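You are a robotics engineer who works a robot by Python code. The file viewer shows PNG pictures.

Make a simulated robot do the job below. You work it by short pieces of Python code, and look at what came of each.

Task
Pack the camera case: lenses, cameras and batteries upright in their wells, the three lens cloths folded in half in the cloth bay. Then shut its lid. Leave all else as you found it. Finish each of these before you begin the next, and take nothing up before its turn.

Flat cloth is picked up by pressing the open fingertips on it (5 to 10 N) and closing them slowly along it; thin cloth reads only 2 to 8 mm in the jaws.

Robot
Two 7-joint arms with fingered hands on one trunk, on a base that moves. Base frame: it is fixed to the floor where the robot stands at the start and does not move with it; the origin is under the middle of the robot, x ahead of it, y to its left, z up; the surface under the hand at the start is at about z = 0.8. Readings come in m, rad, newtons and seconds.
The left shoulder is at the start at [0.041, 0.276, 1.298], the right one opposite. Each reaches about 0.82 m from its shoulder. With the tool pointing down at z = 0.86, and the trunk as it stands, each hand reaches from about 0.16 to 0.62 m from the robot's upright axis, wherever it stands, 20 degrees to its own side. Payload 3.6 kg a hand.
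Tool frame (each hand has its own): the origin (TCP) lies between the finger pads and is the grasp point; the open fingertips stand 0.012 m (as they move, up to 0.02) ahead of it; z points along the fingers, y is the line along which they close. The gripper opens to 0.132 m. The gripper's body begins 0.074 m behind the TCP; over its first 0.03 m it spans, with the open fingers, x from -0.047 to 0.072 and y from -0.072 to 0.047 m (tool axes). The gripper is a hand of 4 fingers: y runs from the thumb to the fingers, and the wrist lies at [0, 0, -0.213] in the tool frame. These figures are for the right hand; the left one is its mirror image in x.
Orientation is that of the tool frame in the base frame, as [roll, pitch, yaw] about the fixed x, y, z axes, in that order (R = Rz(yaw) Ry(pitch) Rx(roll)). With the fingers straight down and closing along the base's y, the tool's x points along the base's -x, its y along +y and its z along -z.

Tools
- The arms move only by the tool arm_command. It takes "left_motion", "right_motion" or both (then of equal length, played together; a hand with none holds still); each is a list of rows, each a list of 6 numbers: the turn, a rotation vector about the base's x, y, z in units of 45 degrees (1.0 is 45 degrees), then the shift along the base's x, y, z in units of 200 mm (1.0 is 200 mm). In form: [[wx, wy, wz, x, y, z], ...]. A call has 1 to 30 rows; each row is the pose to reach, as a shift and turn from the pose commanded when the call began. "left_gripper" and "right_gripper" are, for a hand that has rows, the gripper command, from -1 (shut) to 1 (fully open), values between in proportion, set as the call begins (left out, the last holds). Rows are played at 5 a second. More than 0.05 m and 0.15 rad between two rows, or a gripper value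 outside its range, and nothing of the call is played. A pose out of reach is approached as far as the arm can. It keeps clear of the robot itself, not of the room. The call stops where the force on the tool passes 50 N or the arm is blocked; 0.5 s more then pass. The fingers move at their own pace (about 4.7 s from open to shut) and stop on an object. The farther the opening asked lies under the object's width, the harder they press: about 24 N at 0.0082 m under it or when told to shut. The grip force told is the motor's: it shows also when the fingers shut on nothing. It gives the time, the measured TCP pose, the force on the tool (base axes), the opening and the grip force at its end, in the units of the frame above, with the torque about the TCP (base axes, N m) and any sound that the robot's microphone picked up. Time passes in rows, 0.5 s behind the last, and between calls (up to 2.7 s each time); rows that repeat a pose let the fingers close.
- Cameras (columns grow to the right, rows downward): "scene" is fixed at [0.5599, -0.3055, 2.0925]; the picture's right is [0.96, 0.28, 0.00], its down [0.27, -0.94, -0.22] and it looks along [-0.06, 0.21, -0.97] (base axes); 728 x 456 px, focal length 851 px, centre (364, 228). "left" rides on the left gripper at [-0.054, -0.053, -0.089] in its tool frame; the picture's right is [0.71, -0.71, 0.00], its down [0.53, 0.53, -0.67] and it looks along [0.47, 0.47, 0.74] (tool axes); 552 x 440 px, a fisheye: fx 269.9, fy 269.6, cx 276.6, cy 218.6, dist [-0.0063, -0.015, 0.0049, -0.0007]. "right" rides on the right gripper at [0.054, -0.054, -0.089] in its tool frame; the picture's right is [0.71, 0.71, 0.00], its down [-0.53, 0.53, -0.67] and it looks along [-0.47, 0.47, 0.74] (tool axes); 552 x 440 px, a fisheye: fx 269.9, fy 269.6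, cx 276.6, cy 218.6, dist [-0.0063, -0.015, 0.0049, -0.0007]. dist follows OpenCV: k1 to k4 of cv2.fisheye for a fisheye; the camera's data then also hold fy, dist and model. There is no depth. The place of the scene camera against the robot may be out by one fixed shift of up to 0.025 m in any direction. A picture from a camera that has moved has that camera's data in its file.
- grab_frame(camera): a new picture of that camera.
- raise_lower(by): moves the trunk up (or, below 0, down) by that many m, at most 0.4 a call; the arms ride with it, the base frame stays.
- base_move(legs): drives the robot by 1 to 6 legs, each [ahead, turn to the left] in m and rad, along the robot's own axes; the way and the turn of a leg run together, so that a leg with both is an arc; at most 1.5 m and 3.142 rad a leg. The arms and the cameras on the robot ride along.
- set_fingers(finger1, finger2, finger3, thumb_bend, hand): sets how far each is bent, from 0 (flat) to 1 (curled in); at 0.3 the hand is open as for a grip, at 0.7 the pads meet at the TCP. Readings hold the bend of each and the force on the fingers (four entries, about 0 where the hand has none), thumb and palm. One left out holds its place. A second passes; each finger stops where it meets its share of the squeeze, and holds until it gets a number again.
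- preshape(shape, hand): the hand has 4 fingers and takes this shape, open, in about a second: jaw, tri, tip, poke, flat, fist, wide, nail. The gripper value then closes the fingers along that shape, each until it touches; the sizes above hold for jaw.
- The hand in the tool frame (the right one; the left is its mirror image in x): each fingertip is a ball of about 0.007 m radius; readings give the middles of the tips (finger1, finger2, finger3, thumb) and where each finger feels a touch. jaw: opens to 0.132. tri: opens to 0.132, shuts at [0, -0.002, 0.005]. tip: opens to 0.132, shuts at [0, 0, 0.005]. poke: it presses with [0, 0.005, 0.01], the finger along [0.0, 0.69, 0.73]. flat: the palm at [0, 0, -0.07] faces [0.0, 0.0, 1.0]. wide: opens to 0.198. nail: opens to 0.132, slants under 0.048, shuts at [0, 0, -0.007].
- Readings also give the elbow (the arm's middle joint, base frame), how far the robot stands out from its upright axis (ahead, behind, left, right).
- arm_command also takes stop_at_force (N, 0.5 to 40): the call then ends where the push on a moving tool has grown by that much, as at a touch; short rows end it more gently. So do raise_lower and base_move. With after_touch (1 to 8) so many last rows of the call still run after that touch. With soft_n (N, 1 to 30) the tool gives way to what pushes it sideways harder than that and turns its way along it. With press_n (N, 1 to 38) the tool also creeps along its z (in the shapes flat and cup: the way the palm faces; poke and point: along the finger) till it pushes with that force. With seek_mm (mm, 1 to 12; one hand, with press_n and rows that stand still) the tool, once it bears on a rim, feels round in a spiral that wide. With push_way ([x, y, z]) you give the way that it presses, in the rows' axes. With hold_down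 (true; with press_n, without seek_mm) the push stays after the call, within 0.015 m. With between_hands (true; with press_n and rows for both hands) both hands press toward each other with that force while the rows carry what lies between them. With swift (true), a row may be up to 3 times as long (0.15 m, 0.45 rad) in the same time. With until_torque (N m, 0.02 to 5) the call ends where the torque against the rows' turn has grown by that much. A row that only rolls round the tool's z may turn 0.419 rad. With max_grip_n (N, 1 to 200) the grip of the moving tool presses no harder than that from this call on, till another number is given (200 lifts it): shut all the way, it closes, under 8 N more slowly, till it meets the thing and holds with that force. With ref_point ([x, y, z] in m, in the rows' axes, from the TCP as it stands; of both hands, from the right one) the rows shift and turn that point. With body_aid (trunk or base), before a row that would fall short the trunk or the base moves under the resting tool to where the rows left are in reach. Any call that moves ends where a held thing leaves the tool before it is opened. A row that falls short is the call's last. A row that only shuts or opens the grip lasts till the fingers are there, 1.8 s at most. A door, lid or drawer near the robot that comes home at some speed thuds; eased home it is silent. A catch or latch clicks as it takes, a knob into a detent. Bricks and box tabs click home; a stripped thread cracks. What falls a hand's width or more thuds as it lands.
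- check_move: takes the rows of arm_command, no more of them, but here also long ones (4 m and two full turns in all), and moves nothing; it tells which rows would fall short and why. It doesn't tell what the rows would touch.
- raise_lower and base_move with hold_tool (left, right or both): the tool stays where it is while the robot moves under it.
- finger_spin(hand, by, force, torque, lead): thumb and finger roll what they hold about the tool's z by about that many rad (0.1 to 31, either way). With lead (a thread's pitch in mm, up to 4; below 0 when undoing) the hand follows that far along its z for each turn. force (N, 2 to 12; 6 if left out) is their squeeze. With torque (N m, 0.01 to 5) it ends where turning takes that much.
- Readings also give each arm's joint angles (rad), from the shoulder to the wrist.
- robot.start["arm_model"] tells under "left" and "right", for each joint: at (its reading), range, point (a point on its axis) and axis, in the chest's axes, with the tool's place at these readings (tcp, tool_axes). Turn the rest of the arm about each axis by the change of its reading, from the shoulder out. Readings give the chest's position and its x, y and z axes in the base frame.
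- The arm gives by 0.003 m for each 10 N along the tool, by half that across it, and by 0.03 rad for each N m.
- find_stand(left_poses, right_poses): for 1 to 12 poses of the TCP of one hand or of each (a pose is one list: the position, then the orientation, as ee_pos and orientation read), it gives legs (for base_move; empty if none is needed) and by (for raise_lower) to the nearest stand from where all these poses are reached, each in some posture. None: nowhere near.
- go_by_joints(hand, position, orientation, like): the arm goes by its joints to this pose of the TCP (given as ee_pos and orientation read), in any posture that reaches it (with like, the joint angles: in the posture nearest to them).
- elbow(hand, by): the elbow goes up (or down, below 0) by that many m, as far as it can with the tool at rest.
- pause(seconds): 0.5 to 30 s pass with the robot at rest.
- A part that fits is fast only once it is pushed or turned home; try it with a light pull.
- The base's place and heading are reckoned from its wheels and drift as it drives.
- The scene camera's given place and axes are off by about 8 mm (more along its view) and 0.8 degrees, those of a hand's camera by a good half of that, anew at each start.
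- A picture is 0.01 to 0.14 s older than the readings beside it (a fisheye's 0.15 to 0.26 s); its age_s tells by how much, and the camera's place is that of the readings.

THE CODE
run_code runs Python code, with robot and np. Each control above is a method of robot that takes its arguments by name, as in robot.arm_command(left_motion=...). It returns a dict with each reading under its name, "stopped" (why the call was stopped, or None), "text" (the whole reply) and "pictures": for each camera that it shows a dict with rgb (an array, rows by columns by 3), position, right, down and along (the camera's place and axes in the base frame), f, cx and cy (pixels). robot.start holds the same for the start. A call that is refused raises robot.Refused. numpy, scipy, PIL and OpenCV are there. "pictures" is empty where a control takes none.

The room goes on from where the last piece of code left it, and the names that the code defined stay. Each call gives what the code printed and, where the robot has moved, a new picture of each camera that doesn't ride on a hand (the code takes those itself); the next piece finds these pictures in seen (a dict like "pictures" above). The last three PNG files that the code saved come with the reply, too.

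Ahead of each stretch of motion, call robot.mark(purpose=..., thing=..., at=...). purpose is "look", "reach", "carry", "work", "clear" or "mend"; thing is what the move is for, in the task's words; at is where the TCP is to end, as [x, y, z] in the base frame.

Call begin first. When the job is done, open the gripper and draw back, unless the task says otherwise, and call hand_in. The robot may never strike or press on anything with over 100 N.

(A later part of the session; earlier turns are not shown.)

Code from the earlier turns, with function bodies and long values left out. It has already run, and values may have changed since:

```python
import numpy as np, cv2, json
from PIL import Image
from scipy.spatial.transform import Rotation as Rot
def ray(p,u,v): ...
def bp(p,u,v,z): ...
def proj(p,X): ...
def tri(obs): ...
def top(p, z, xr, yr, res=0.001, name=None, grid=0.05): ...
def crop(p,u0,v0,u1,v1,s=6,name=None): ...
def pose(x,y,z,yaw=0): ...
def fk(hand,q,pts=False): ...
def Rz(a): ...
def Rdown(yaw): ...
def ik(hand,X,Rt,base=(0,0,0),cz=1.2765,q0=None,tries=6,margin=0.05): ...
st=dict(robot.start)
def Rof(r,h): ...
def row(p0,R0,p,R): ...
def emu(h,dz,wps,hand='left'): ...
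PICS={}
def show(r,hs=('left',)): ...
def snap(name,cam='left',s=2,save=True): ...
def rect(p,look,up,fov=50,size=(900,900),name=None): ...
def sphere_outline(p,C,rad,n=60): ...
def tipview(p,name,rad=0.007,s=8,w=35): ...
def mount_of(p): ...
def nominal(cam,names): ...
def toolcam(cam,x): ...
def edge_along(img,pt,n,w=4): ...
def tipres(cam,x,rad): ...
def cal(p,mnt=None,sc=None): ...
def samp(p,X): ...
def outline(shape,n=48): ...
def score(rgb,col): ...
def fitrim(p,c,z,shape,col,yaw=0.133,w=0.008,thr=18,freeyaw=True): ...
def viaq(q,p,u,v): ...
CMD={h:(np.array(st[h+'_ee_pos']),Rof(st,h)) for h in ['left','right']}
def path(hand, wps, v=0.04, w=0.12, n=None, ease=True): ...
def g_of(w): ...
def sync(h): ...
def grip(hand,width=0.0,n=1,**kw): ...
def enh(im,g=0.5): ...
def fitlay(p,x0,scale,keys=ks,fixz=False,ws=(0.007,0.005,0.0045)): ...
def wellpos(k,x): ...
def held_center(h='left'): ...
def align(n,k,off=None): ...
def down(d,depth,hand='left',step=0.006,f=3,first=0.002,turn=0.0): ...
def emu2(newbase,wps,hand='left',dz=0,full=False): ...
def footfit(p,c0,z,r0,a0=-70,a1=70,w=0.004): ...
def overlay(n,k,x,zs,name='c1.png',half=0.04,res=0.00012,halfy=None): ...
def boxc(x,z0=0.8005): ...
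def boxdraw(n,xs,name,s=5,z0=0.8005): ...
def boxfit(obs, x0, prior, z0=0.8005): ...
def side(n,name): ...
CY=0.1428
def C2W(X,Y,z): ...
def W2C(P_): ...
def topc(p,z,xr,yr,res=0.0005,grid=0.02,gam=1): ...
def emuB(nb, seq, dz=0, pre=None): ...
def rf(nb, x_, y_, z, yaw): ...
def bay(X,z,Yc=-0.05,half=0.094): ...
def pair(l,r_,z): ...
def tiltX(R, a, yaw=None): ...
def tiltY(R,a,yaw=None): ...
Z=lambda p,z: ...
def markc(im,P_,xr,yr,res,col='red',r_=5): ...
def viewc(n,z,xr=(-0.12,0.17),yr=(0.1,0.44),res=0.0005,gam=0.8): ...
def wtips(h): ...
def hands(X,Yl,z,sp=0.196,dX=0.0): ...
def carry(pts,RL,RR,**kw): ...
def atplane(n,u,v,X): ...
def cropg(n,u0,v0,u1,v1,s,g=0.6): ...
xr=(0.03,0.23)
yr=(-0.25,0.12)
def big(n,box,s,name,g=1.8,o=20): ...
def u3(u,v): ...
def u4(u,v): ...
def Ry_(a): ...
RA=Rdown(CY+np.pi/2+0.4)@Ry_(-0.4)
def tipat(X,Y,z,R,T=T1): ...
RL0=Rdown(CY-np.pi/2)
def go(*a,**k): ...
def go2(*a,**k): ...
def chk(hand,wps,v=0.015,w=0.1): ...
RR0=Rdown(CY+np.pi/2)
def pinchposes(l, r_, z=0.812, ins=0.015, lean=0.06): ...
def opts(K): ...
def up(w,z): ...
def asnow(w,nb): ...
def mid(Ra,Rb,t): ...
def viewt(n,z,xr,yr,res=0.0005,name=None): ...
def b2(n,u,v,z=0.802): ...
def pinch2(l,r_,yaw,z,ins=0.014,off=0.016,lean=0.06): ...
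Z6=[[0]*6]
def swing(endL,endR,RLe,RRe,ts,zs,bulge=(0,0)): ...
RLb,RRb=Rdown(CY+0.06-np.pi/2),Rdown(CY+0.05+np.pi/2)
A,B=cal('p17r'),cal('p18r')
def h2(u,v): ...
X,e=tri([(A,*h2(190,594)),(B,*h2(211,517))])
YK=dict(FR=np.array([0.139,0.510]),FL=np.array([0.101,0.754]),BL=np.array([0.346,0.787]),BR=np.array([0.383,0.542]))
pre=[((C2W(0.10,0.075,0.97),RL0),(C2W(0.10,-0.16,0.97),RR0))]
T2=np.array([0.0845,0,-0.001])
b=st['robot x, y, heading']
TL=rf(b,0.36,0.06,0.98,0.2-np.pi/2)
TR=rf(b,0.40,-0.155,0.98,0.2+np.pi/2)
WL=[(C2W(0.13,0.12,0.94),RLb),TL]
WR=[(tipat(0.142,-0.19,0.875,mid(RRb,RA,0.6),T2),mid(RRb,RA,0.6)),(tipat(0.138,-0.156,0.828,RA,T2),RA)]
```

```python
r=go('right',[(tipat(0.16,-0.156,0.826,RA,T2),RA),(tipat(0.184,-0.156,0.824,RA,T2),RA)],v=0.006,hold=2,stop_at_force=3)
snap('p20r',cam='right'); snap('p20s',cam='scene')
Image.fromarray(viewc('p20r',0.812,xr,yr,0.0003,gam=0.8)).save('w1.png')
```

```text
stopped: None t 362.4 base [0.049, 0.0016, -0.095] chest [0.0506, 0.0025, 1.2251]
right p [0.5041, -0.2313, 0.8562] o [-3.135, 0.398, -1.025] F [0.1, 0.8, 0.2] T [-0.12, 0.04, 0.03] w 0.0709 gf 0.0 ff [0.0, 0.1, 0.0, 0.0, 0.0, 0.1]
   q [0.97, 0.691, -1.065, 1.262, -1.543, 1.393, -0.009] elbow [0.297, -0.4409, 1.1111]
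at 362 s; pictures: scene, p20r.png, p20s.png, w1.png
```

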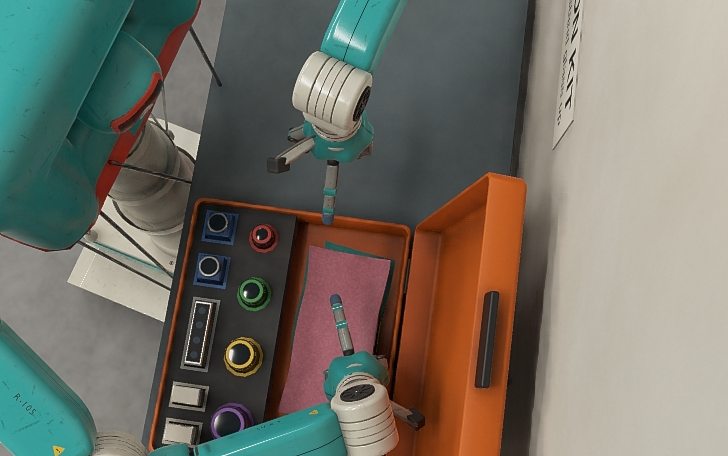

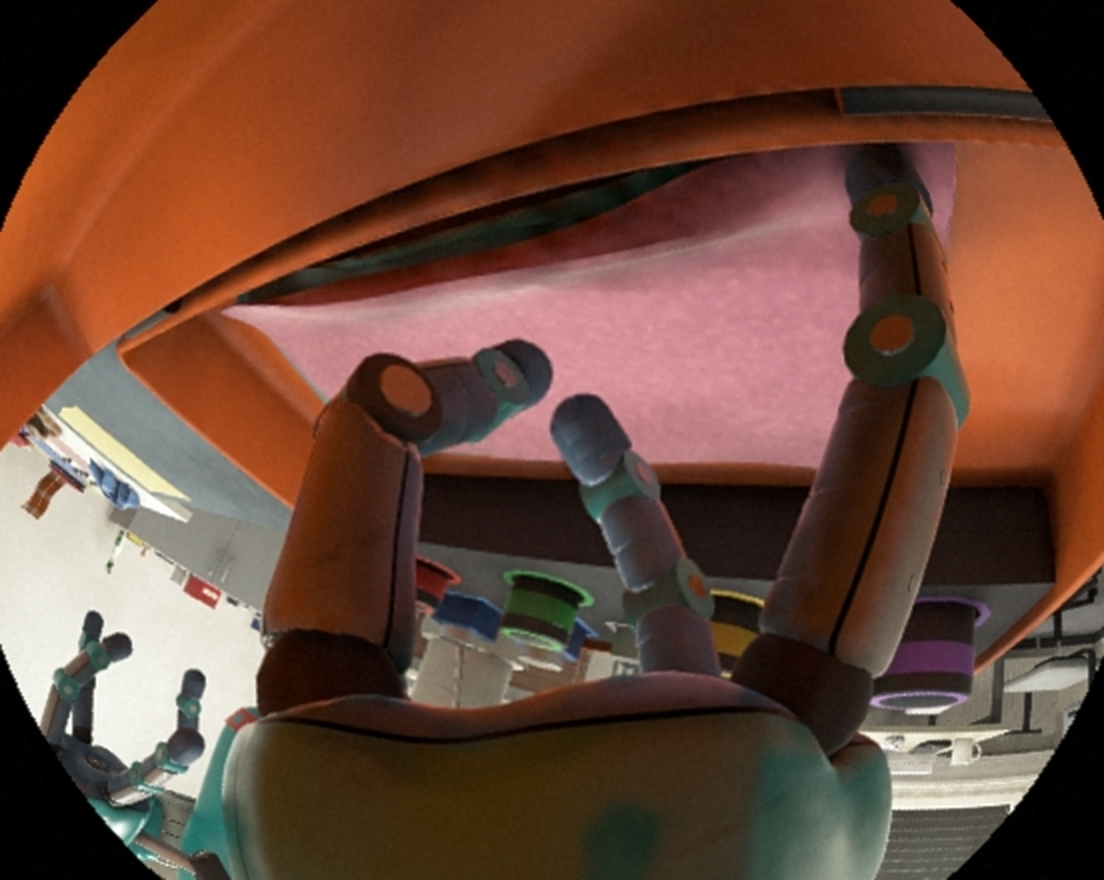

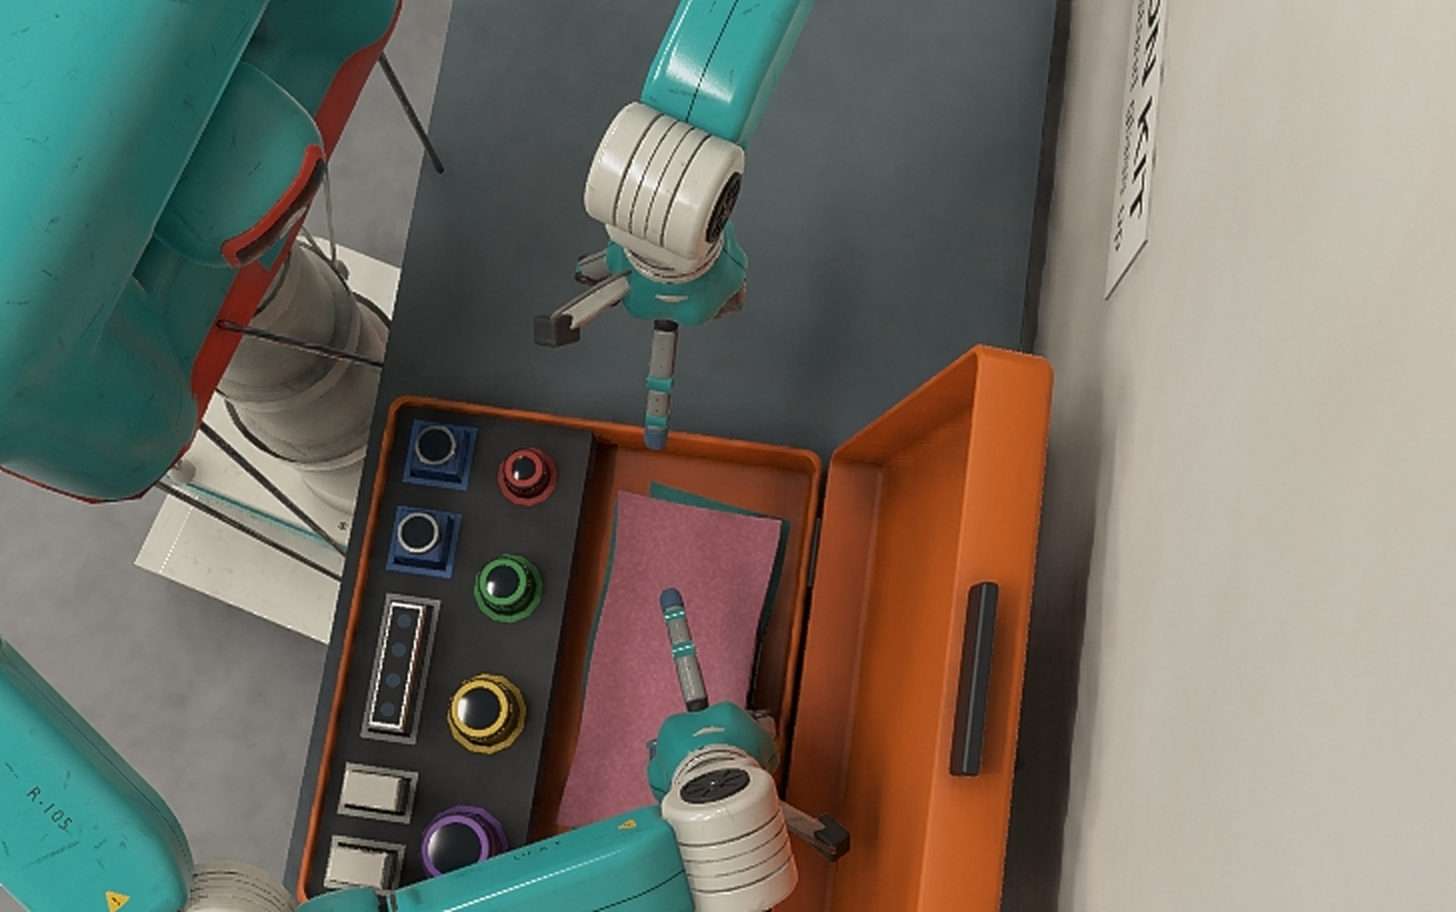

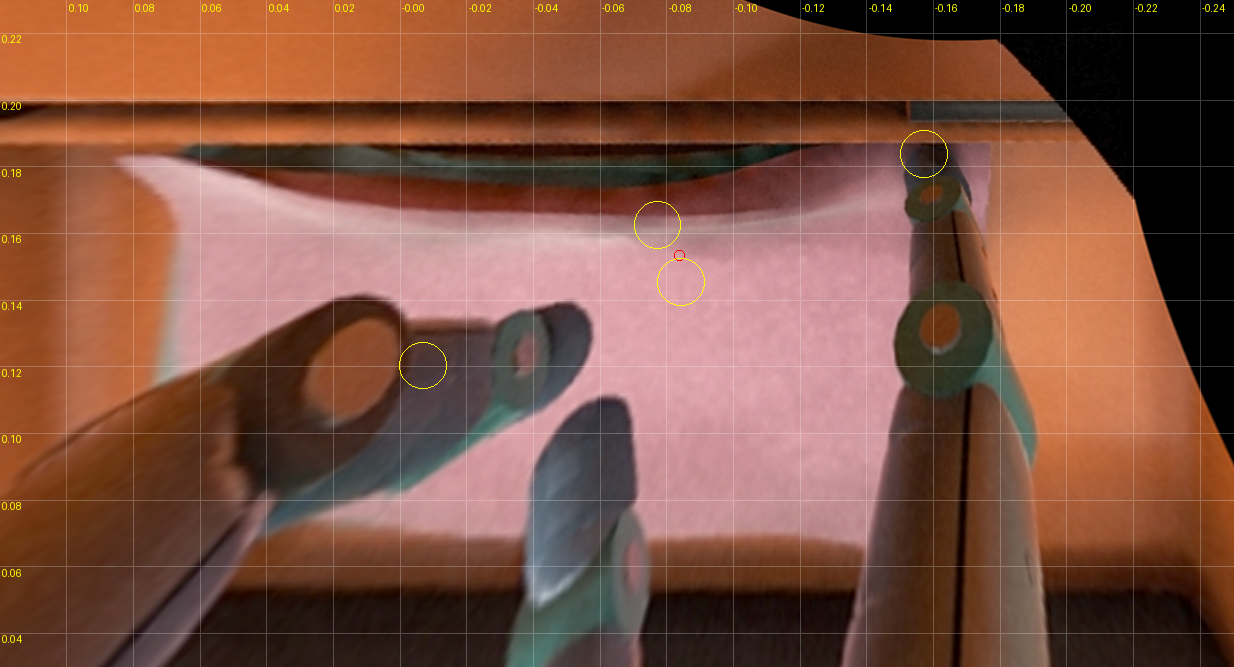

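```python
robot.mark(purpose='clear',thing='pink lens cloth',at=[float(v) for v in TR[0]])
r=go('right',[(tipat(0.182,-0.156,0.865,RA,T2),RA),(C2W(0.125,-0.06,0.945),mid(RA,TR[1],0.55)),TR],v=0.03,w=0.1,hold=2)
r=robot.set_fingers(hand='right',thumb_bend=0.45); show(r,('left','right'))
snap('p21r',cam='right'); snap('p21s',cam='scene')
Image.fromarray(viewc('p21r',0.812,xr,yr,0.0003,gam=0.8)).save('w1.png')
```

```text
stopped: None t 364.9 base [0.049, 0.0016, -0.095] chest [0.0506, 0.0026, 1.2251]
right p [0.4321, -0.1906, 0.9804] o [-3.136, -0.001, -1.461] F [-0.2, 0.7, 0.2] T [-0.1, -0.01, 0.0] w 0.0709 gf 0.1 ff [0.0, 0.0, 0.0, 0.0, 0.0, 0.0]
   q [1.187, 0.808, -1.121, 1.965, -1.745, 1.63, 1.147] elbow [0.3139, -0.455, 1.183]
stopped: None t 366.0 base [0.049, 0.0016, -0.095] chest [0.0506, 0.0025, 1.2251]
left p [0.4132, 0.0274, 0.9798] o [3.136, -0.005, 1.682] F [-0.1, 0.2, 0.0] T [-0.04, 0.0, 0.01] w 0.0911 gf 0.0 ff [0.1, 0.0, 0.0, 0.0, 0.0, 0.0]
   q [1.508, 0.6, -1.442, 1.937, -1.621, 1.403, -1.299] elbow [0.428, 0.3109, 1.2459]
right p [0.4324, -0.1909, 0.9803] o [-3.138, 0.0, -1.461] F [-0.3, 0.6, 0.2] T [-0.09, -0.01, 0.0] w 0.0825 gf 0.0 ff [0.0, 0.0, 0.0, 0.0, 0.1, 0.0]
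   q [1.185, 0.808, -1.119, 1.963, -1.744, 1.63, 1.145] elbow [0.3139, -0.456, 1.183]
at 366 s; pictures: scene, p21r.png, p21s.png, w1.png
```

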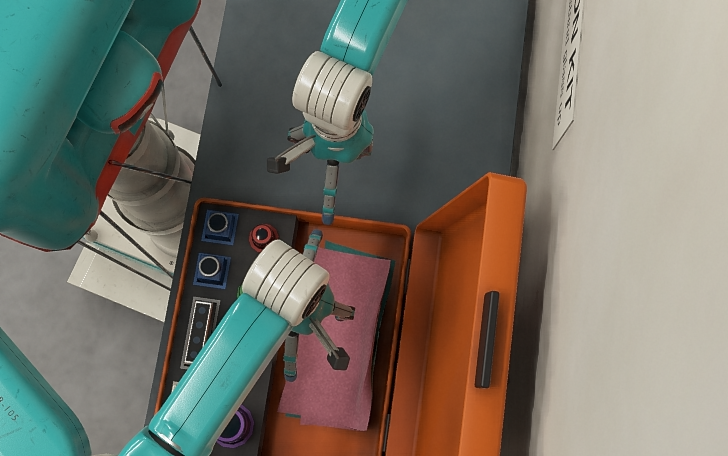

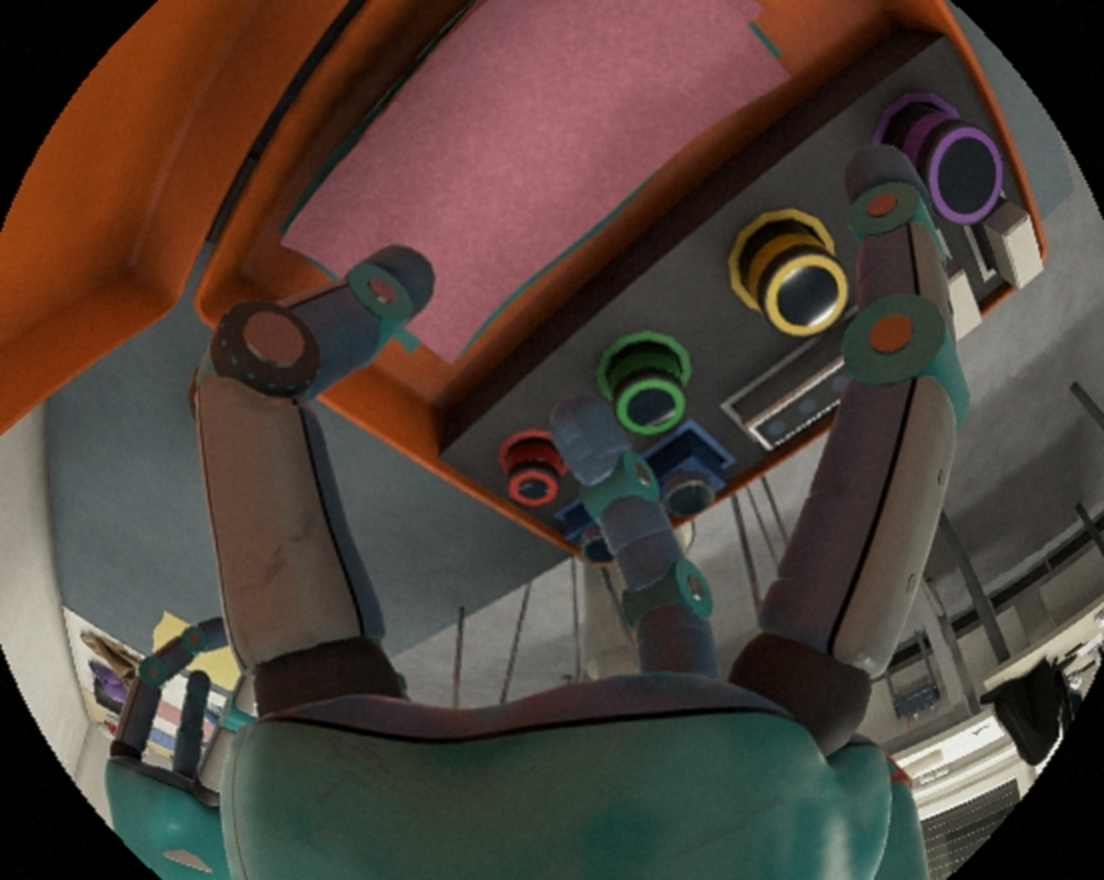

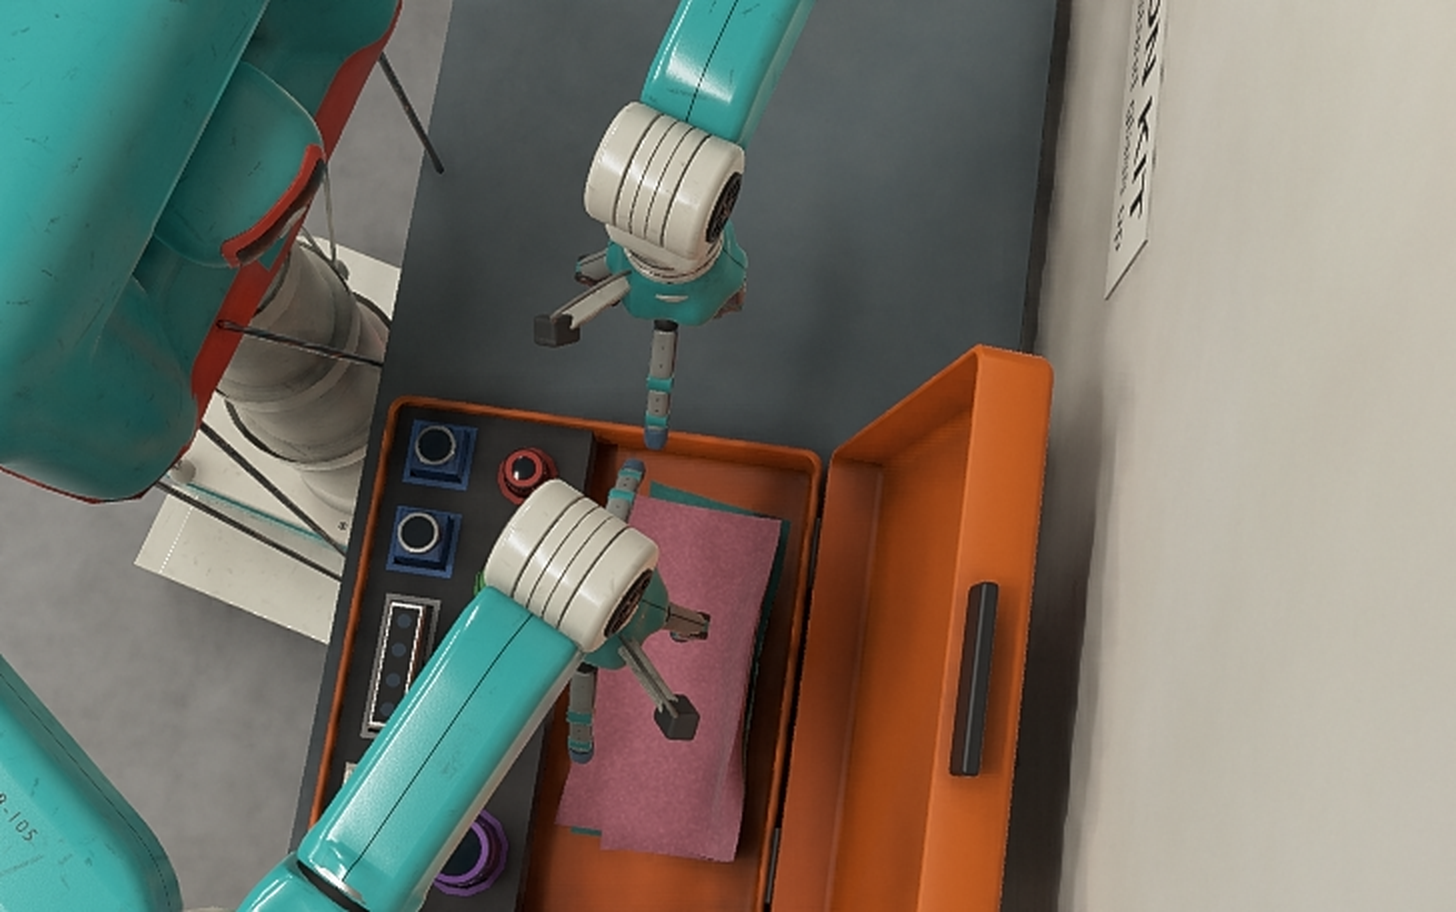

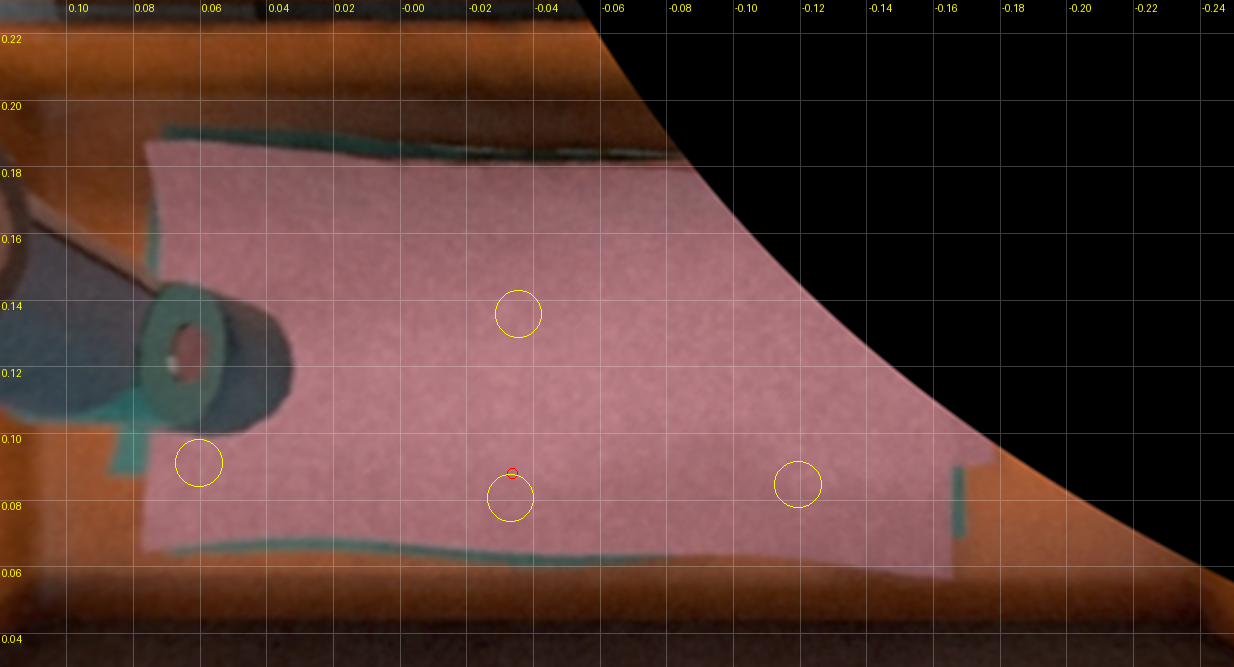

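```python
def Rx_(a): return Rot.from_rotvec([a,0,0]).as_matrix()
RP=Rdown(CY+np.pi/2+0.45)@Ry_(0.08)@Rx_(0.035)
TF2=np.array([0,0.0073,0.0055])
for nm,t in [('f1',[0.027,0,0.005]),('f2',TF2),('f3',[-0.099,0,-0.014]),('th0',[0,-0.022,0.005]),('th1',[0,-0.047,0.005])]:
    print(nm,W2C(tipat(0.099,-0.1755,0.813,RP,TF2)+RP@np.array(t)).round(4))
robot.mark(purpose='mend',thing='pink lens cloth (even its two layers)',at=[float(v) for v in tipat(0.099,-0.1755,0.813,RP,TF2)])
W=[(tipat(0.10,-0.14,0.91,mid(TR[1],RP,0.7),TF2),mid(TR[1],RP,0.7)),(tipat(0.099,-0.172,0.865,RP,TF2),RP),(tipat(0.099,-0.175,0.835,RP,TF2),RP)]
print(chk('right',W+[(tipat(0.099,-0.1755,0.808,RP,TF2),RP)],v=0.03))
```

```text
f1 [ 0.1172 -0.1965  0.8159]
f2 [ 0.099  -0.1755  0.813 ]
f3 [ 0.0613 -0.0823  0.8248]
th0 [ 0.1253 -0.1627  0.8145]
th1 [ 0.1478 -0.1517  0.8154]
ok
at 366 s; pictures: scene
```

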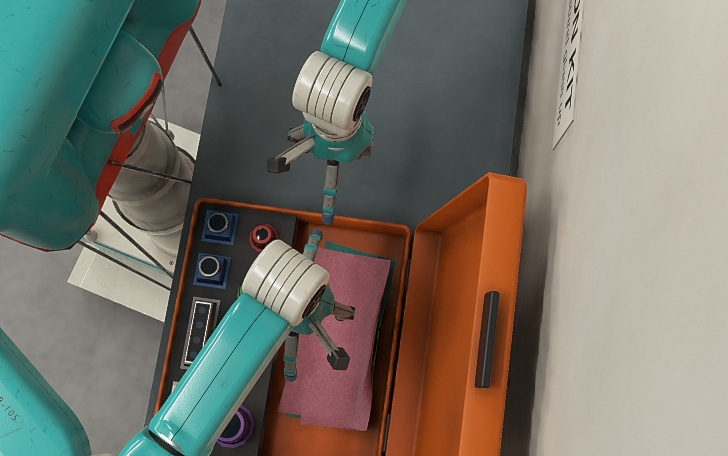

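```python
RP=Rdown(CY+np.pi/2+0.45)@Ry_(0.06)@Rx_(0.03)
robot.set_fingers(hand='right',finger1=0.58,thumb_bend=0.61)
W=[(tipat(0.10,-0.13,0.92,mid(TR[1],RP,0.7),TF2),mid(TR[1],RP,0.7)),(tipat(0.099,-0.168,0.87,RP,TF2),RP),(tipat(0.099,-0.175,0.832,RP,TF2),RP)]
r=go('right',W,n=20,hold=3)
print(r['right_bend'],[W2C(t).round(4) for t in wtips('right')])
snap('p22r',cam='right'); Image.fromarray(viewc('p22r',0.809,(0.04,0.21),(-0.23,-0.08),0.00018,gam=0.8)).save('w1.png')
```

```text
stopped: None t 372.0 base [0.049, 0.0016, -0.095] chest [0.0505, 0.0025, 1.2251]
right p [0.4693, -0.3249, 0.838] o [-3.11, -0.059, -0.976] F [-0.4, 0.4, 0.4] T [-0.06, -0.03, 0.01] w 0.0208 gf 0.0 ff [0.0, 0.1, 0.0, 0.1, 0.0, 0.0]
   q [0.937, 0.96, -1.25, 1.707, -1.97, 1.278, 0.272] elbow [0.254, -0.5059, 1.1401]
[0.57, 0.7, 0.08, 0.61] [array([ 0.118 , -0.1967,  0.8339]), array([ 0.0989, -0.1748,  0.8319]), array([ 0.064 , -0.0868,  0.8401]), array([ 0.1254, -0.1626,  0.8336])]
at 372 s; pictures: scene, p22r.png, w1.png
```

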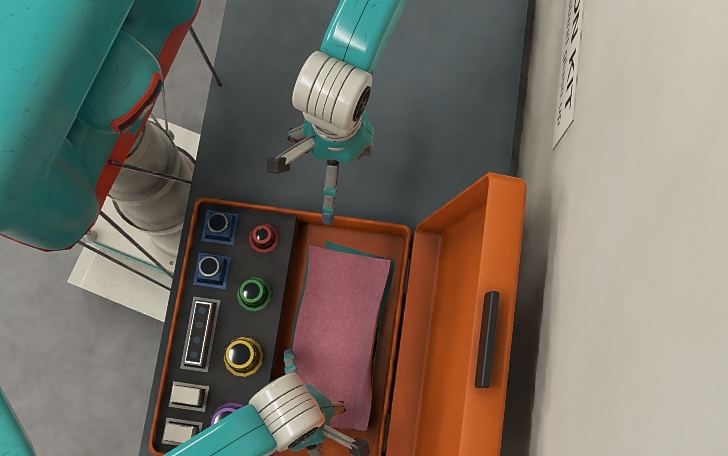

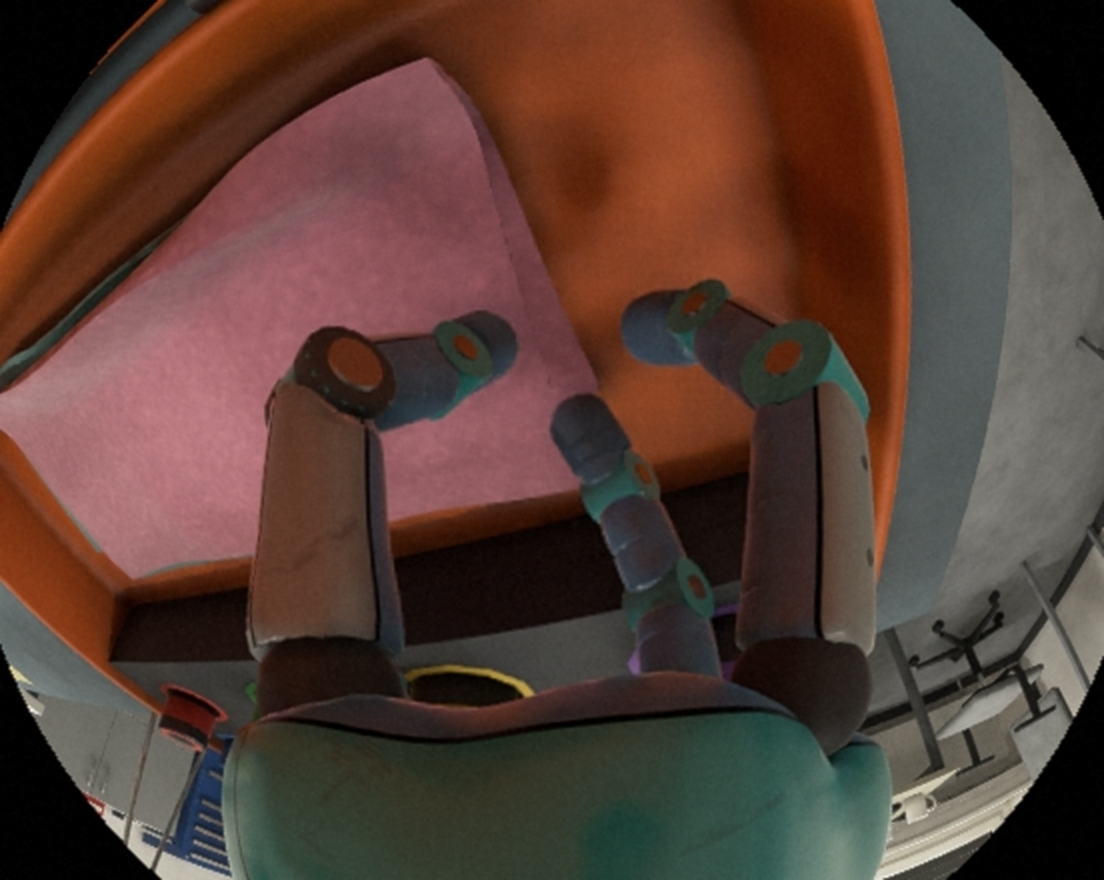

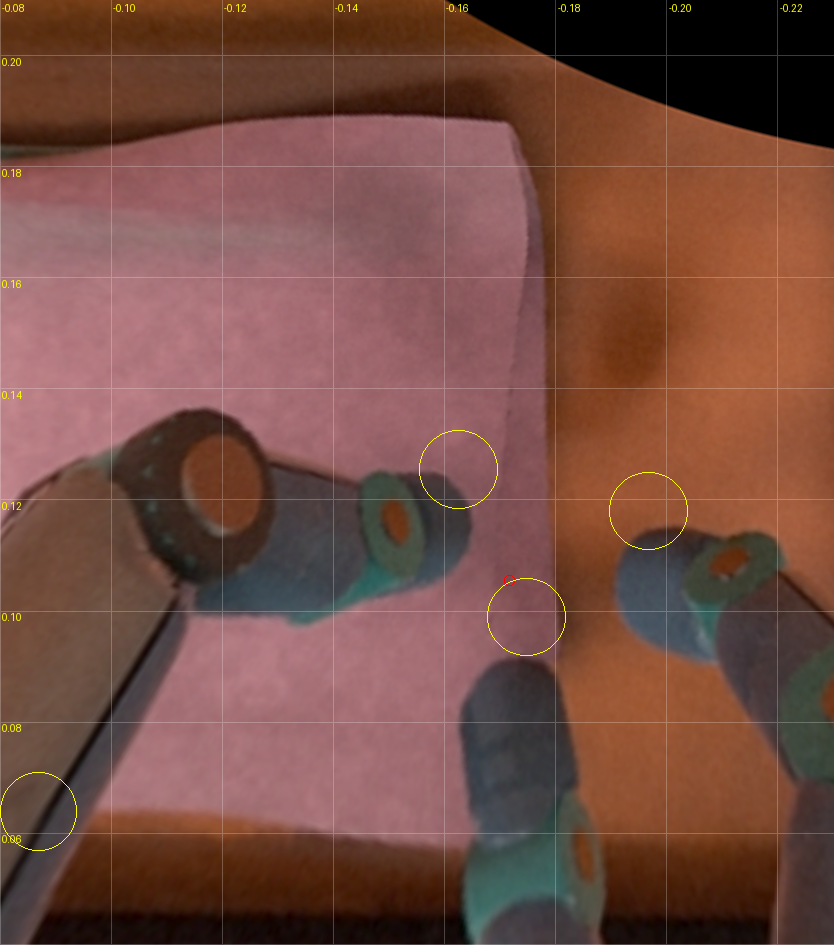

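```python
RP=Rdown(CY+np.pi/2+0.45)@Ry_(0.07)@Rx_(0.025)
r=go('right',[(tipat(0.099,-0.177,0.817,RP,TF2),RP)],v=0.008)
r=robot.arm_command(right_motion=Z6*6,press_n=4,push_way=[0,0,-1]); show(r,('right',)); print([W2C(t).round(4) for t in wtips('right')])
snap('p23r',cam='right',save=False); Image.fromarray(viewc('p23r',0.809,(0.04,0.21),(-0.23,-0.08),0.00018,gam=0.8)).save('w0.png')
r=robot.set_fingers(hand='right',thumb_bend=0.53); show(r,('right',))
r=robot.arm_command(right_motion=Z6*2,press_n=4,push_way=[0,0,-1]); show(r,('right',)); print([W2C(t).round(4) for t in wtips('right')])
snap('p24r',cam='right'); Image.fromarray(viewc('p24r',0.809,(0.04,0.21),(-0.23,-0.08),0.00018,gam=0.8)).save('w1.png')
```

```text
stopped: None t 373.2 base [0.049, 0.0016, -0.095] chest [0.0505, 0.0025, 1.2251]
right p [0.4693, -0.3265, 0.8222] o [-3.114, -0.068, -0.974] F [-0.6, 0.5, 0.4] T [-0.07, -0.05, 0.02] w 0.0208 gf 0.1 ff [0.1, 0.0, 0.0, 0.0, 0.0, 0.1]
   q [0.92, 0.939, -1.265, 1.676, -1.998, 1.257, 0.269] elbow [0.2541, -0.502, 1.1322]
stopped: None t 374.6 base [0.049, 0.0016, -0.095] chest [0.0503, 0.0026, 1.2251]
right p [0.4698, -0.3268, 0.8191] o [-3.112, -0.068, -0.976] F [-0.7, 0.1, 3.1] T [-0.02, -0.07, 0.02] w 0.0205 gf 0.0 ff [0.0, 0.0, 0.0, 0.0, 0.0, 0.0]
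   q [0.916, 0.934, -1.267, 1.665, -2.004, 1.25, 0.265] elbow [0.254, -0.501, 1.131]
[array([ 0.1182, -0.1987,  0.8152]), array([ 0.1006, -0.1765,  0.8136]), array([ 0.0642, -0.0888,  0.8204]), array([ 0.1251, -0.1645,  0.8148])]
stopped: None t 375.5 base [0.049, 0.0016, -0.095] chest [0.0503, 0.0026, 1.2251]
right p [0.4695, -0.327, 0.8188] o [-3.114, -0.068, -0.976] F [-1.0, 0.2, 2.7] T [-0.03, -0.05, 0.02] w 0.029 gf 0.0 ff [0.0, 0.0, 0.0, 0.1, 0.0, 0.0]
   q [0.915, 0.934, -1.267, 1.665, -2.004, 1.25, 0.265] elbow [0.2541, -0.5018, 1.13]
stopped: None t 376.1 base [0.049, 0.0016, -0.095] chest [0.0503, 0.0025, 1.2251]
right p [0.4694, -0.3268, 0.8187] o [-3.114, -0.07, -0.976] F [-0.8, -0.3, 3.2] T [-0.05, -0.08, 0.02] w 0.029 gf 0.0 ff [0.1, 0.0, 0.1, 0.0, 0.0, 0.0]
   q [0.915, 0.934, -1.267, 1.667, -2.005, 1.25, 0.267] elbow [0.254, -0.501, 1.13]
[array([ 0.1178, -0.1986,  0.8149]), array([ 0.1002, -0.1764,  0.8132]), array([ 0.0638, -0.0887,  0.8198]), array([ 0.1361, -0.159 ,  0.8153])]
at 376 s; pictures: scene, w0.png, p24r.png, w1.png
```

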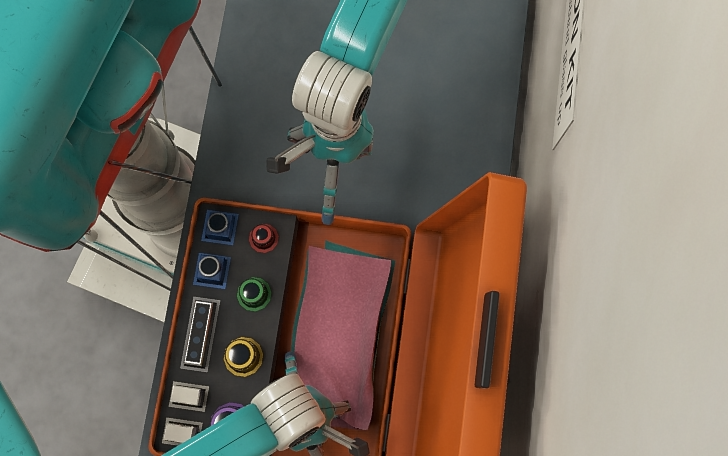

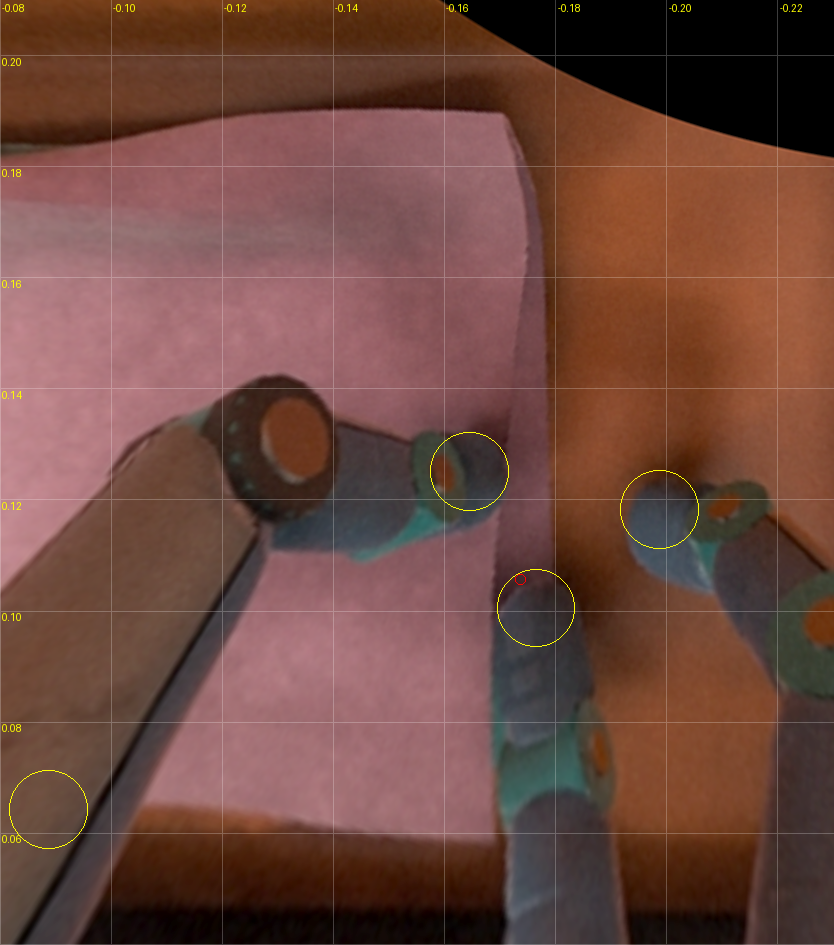

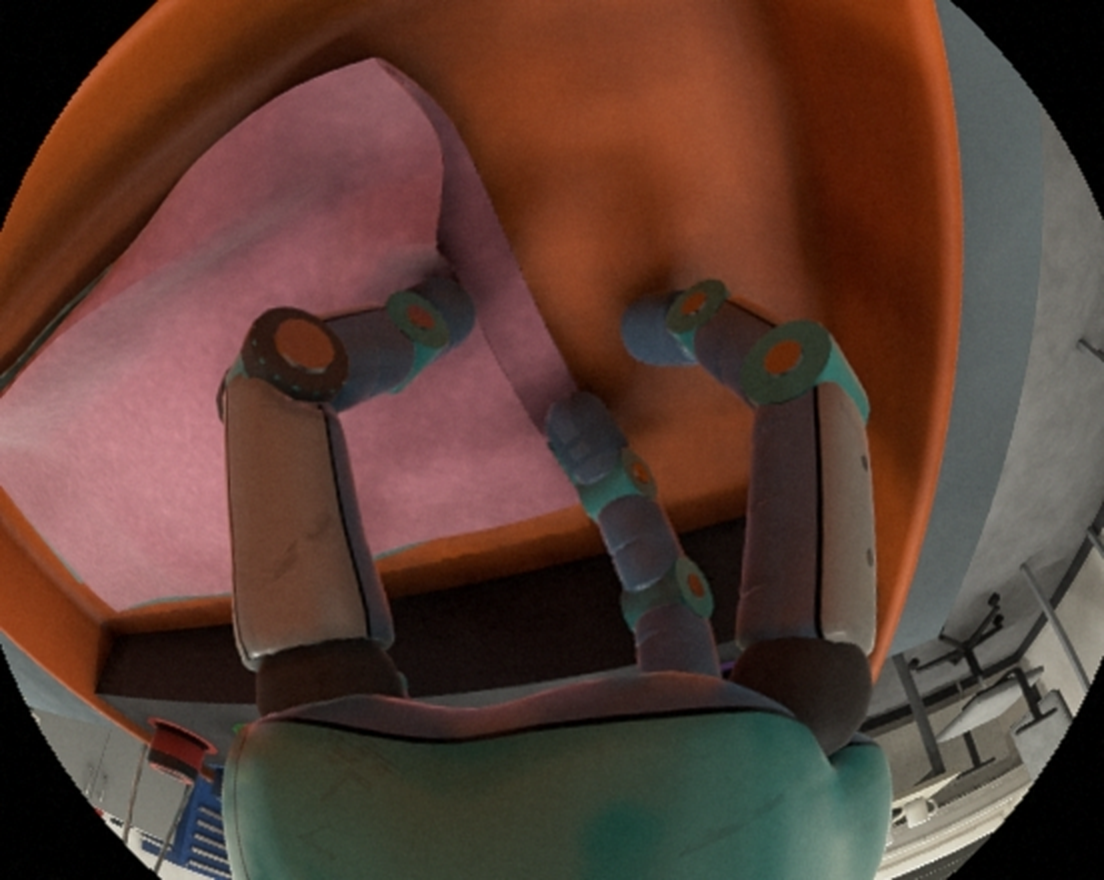

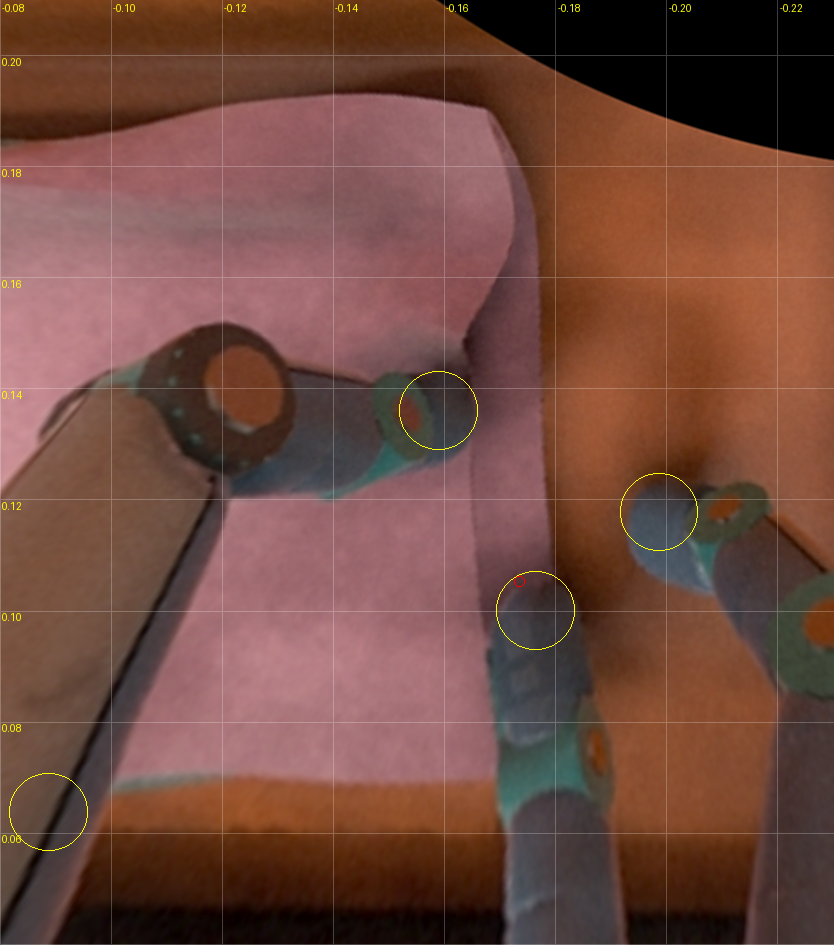

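```python
r=robot.set_fingers(hand='right',thumb_bend=0.45); show(r,('right',))
print([W2C(t).round(4) for t in wtips('right')])
snap('p25r',cam='right',save=False); Image.fromarray(viewc('p25r',0.809,(0.04,0.21),(-0.23,-0.08),0.00018,gam=0.8)).save('w0.png')
sync('right')
robot.mark(purpose='clear',thing='pink lens cloth',at=[float(v) for v in TR[0]])
W=[(CMD['right'][0]+[0,0,0.045],RP),(tipat(0.098,-0.12,0.93,mid(TR[1],RP,0.6),TF2),mid(TR[1],RP,0.6)),TR]
r=go('right',W,v=0.028,w=0.09,hold=2)
snap('p26r',cam='right'); snap('p26s',cam='scene')
```

```text
stopped: None t 377.0 base [0.049, 0.0016, -0.095] chest [0.0503, 0.0026, 1.2251]
right p [0.4691, -0.3269, 0.8185] o [-3.114, -0.07, -0.976] F [-0.7, -0.3, 3.1] T [-0.05, -0.05, 0.02] w 0.0403 gf 0.1 ff [0.0, 0.0, 0.0, 0.0, 0.1, 0.0]
   q [0.915, 0.934, -1.267, 1.667, -2.005, 1.25, 0.267] elbow [0.254, -0.501, 1.13]
[array([ 0.1175, -0.1987,  0.8147]), array([ 0.1011, -0.176 ,  0.8135]), array([ 0.0635, -0.0888,  0.8196]), array([ 0.1485, -0.153 ,  0.8143])]
stopped: stopped in row 3 (right hand): the held thing left the tool; the commanded pose is now the measured one t 377.9 base [0.049, 0.0016, -0.095] chest [0.0505, 0.0024, 1.2251]
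right p [0.4687, -0.3261, 0.8614] o [-3.114, -0.068, -0.989] F [-0.5, 0.5, 0.3] T [-0.08, -0.03, 0.0] w 0.0403 gf 0.1 ff [0.1, 0.1, 0.0, 0.0, 0.1, 0.0]
   q [0.963, 0.99, -1.229, 1.754, -1.946, 1.325, 0.304] elbow [0.254, -0.511, 1.152]
  >> stopped in row 3 (right hand): the held thing left the tool; the commanded pose is now the measured one
at 378 s; pictures: scene, w0.png, p26r.png, p26s.png
```

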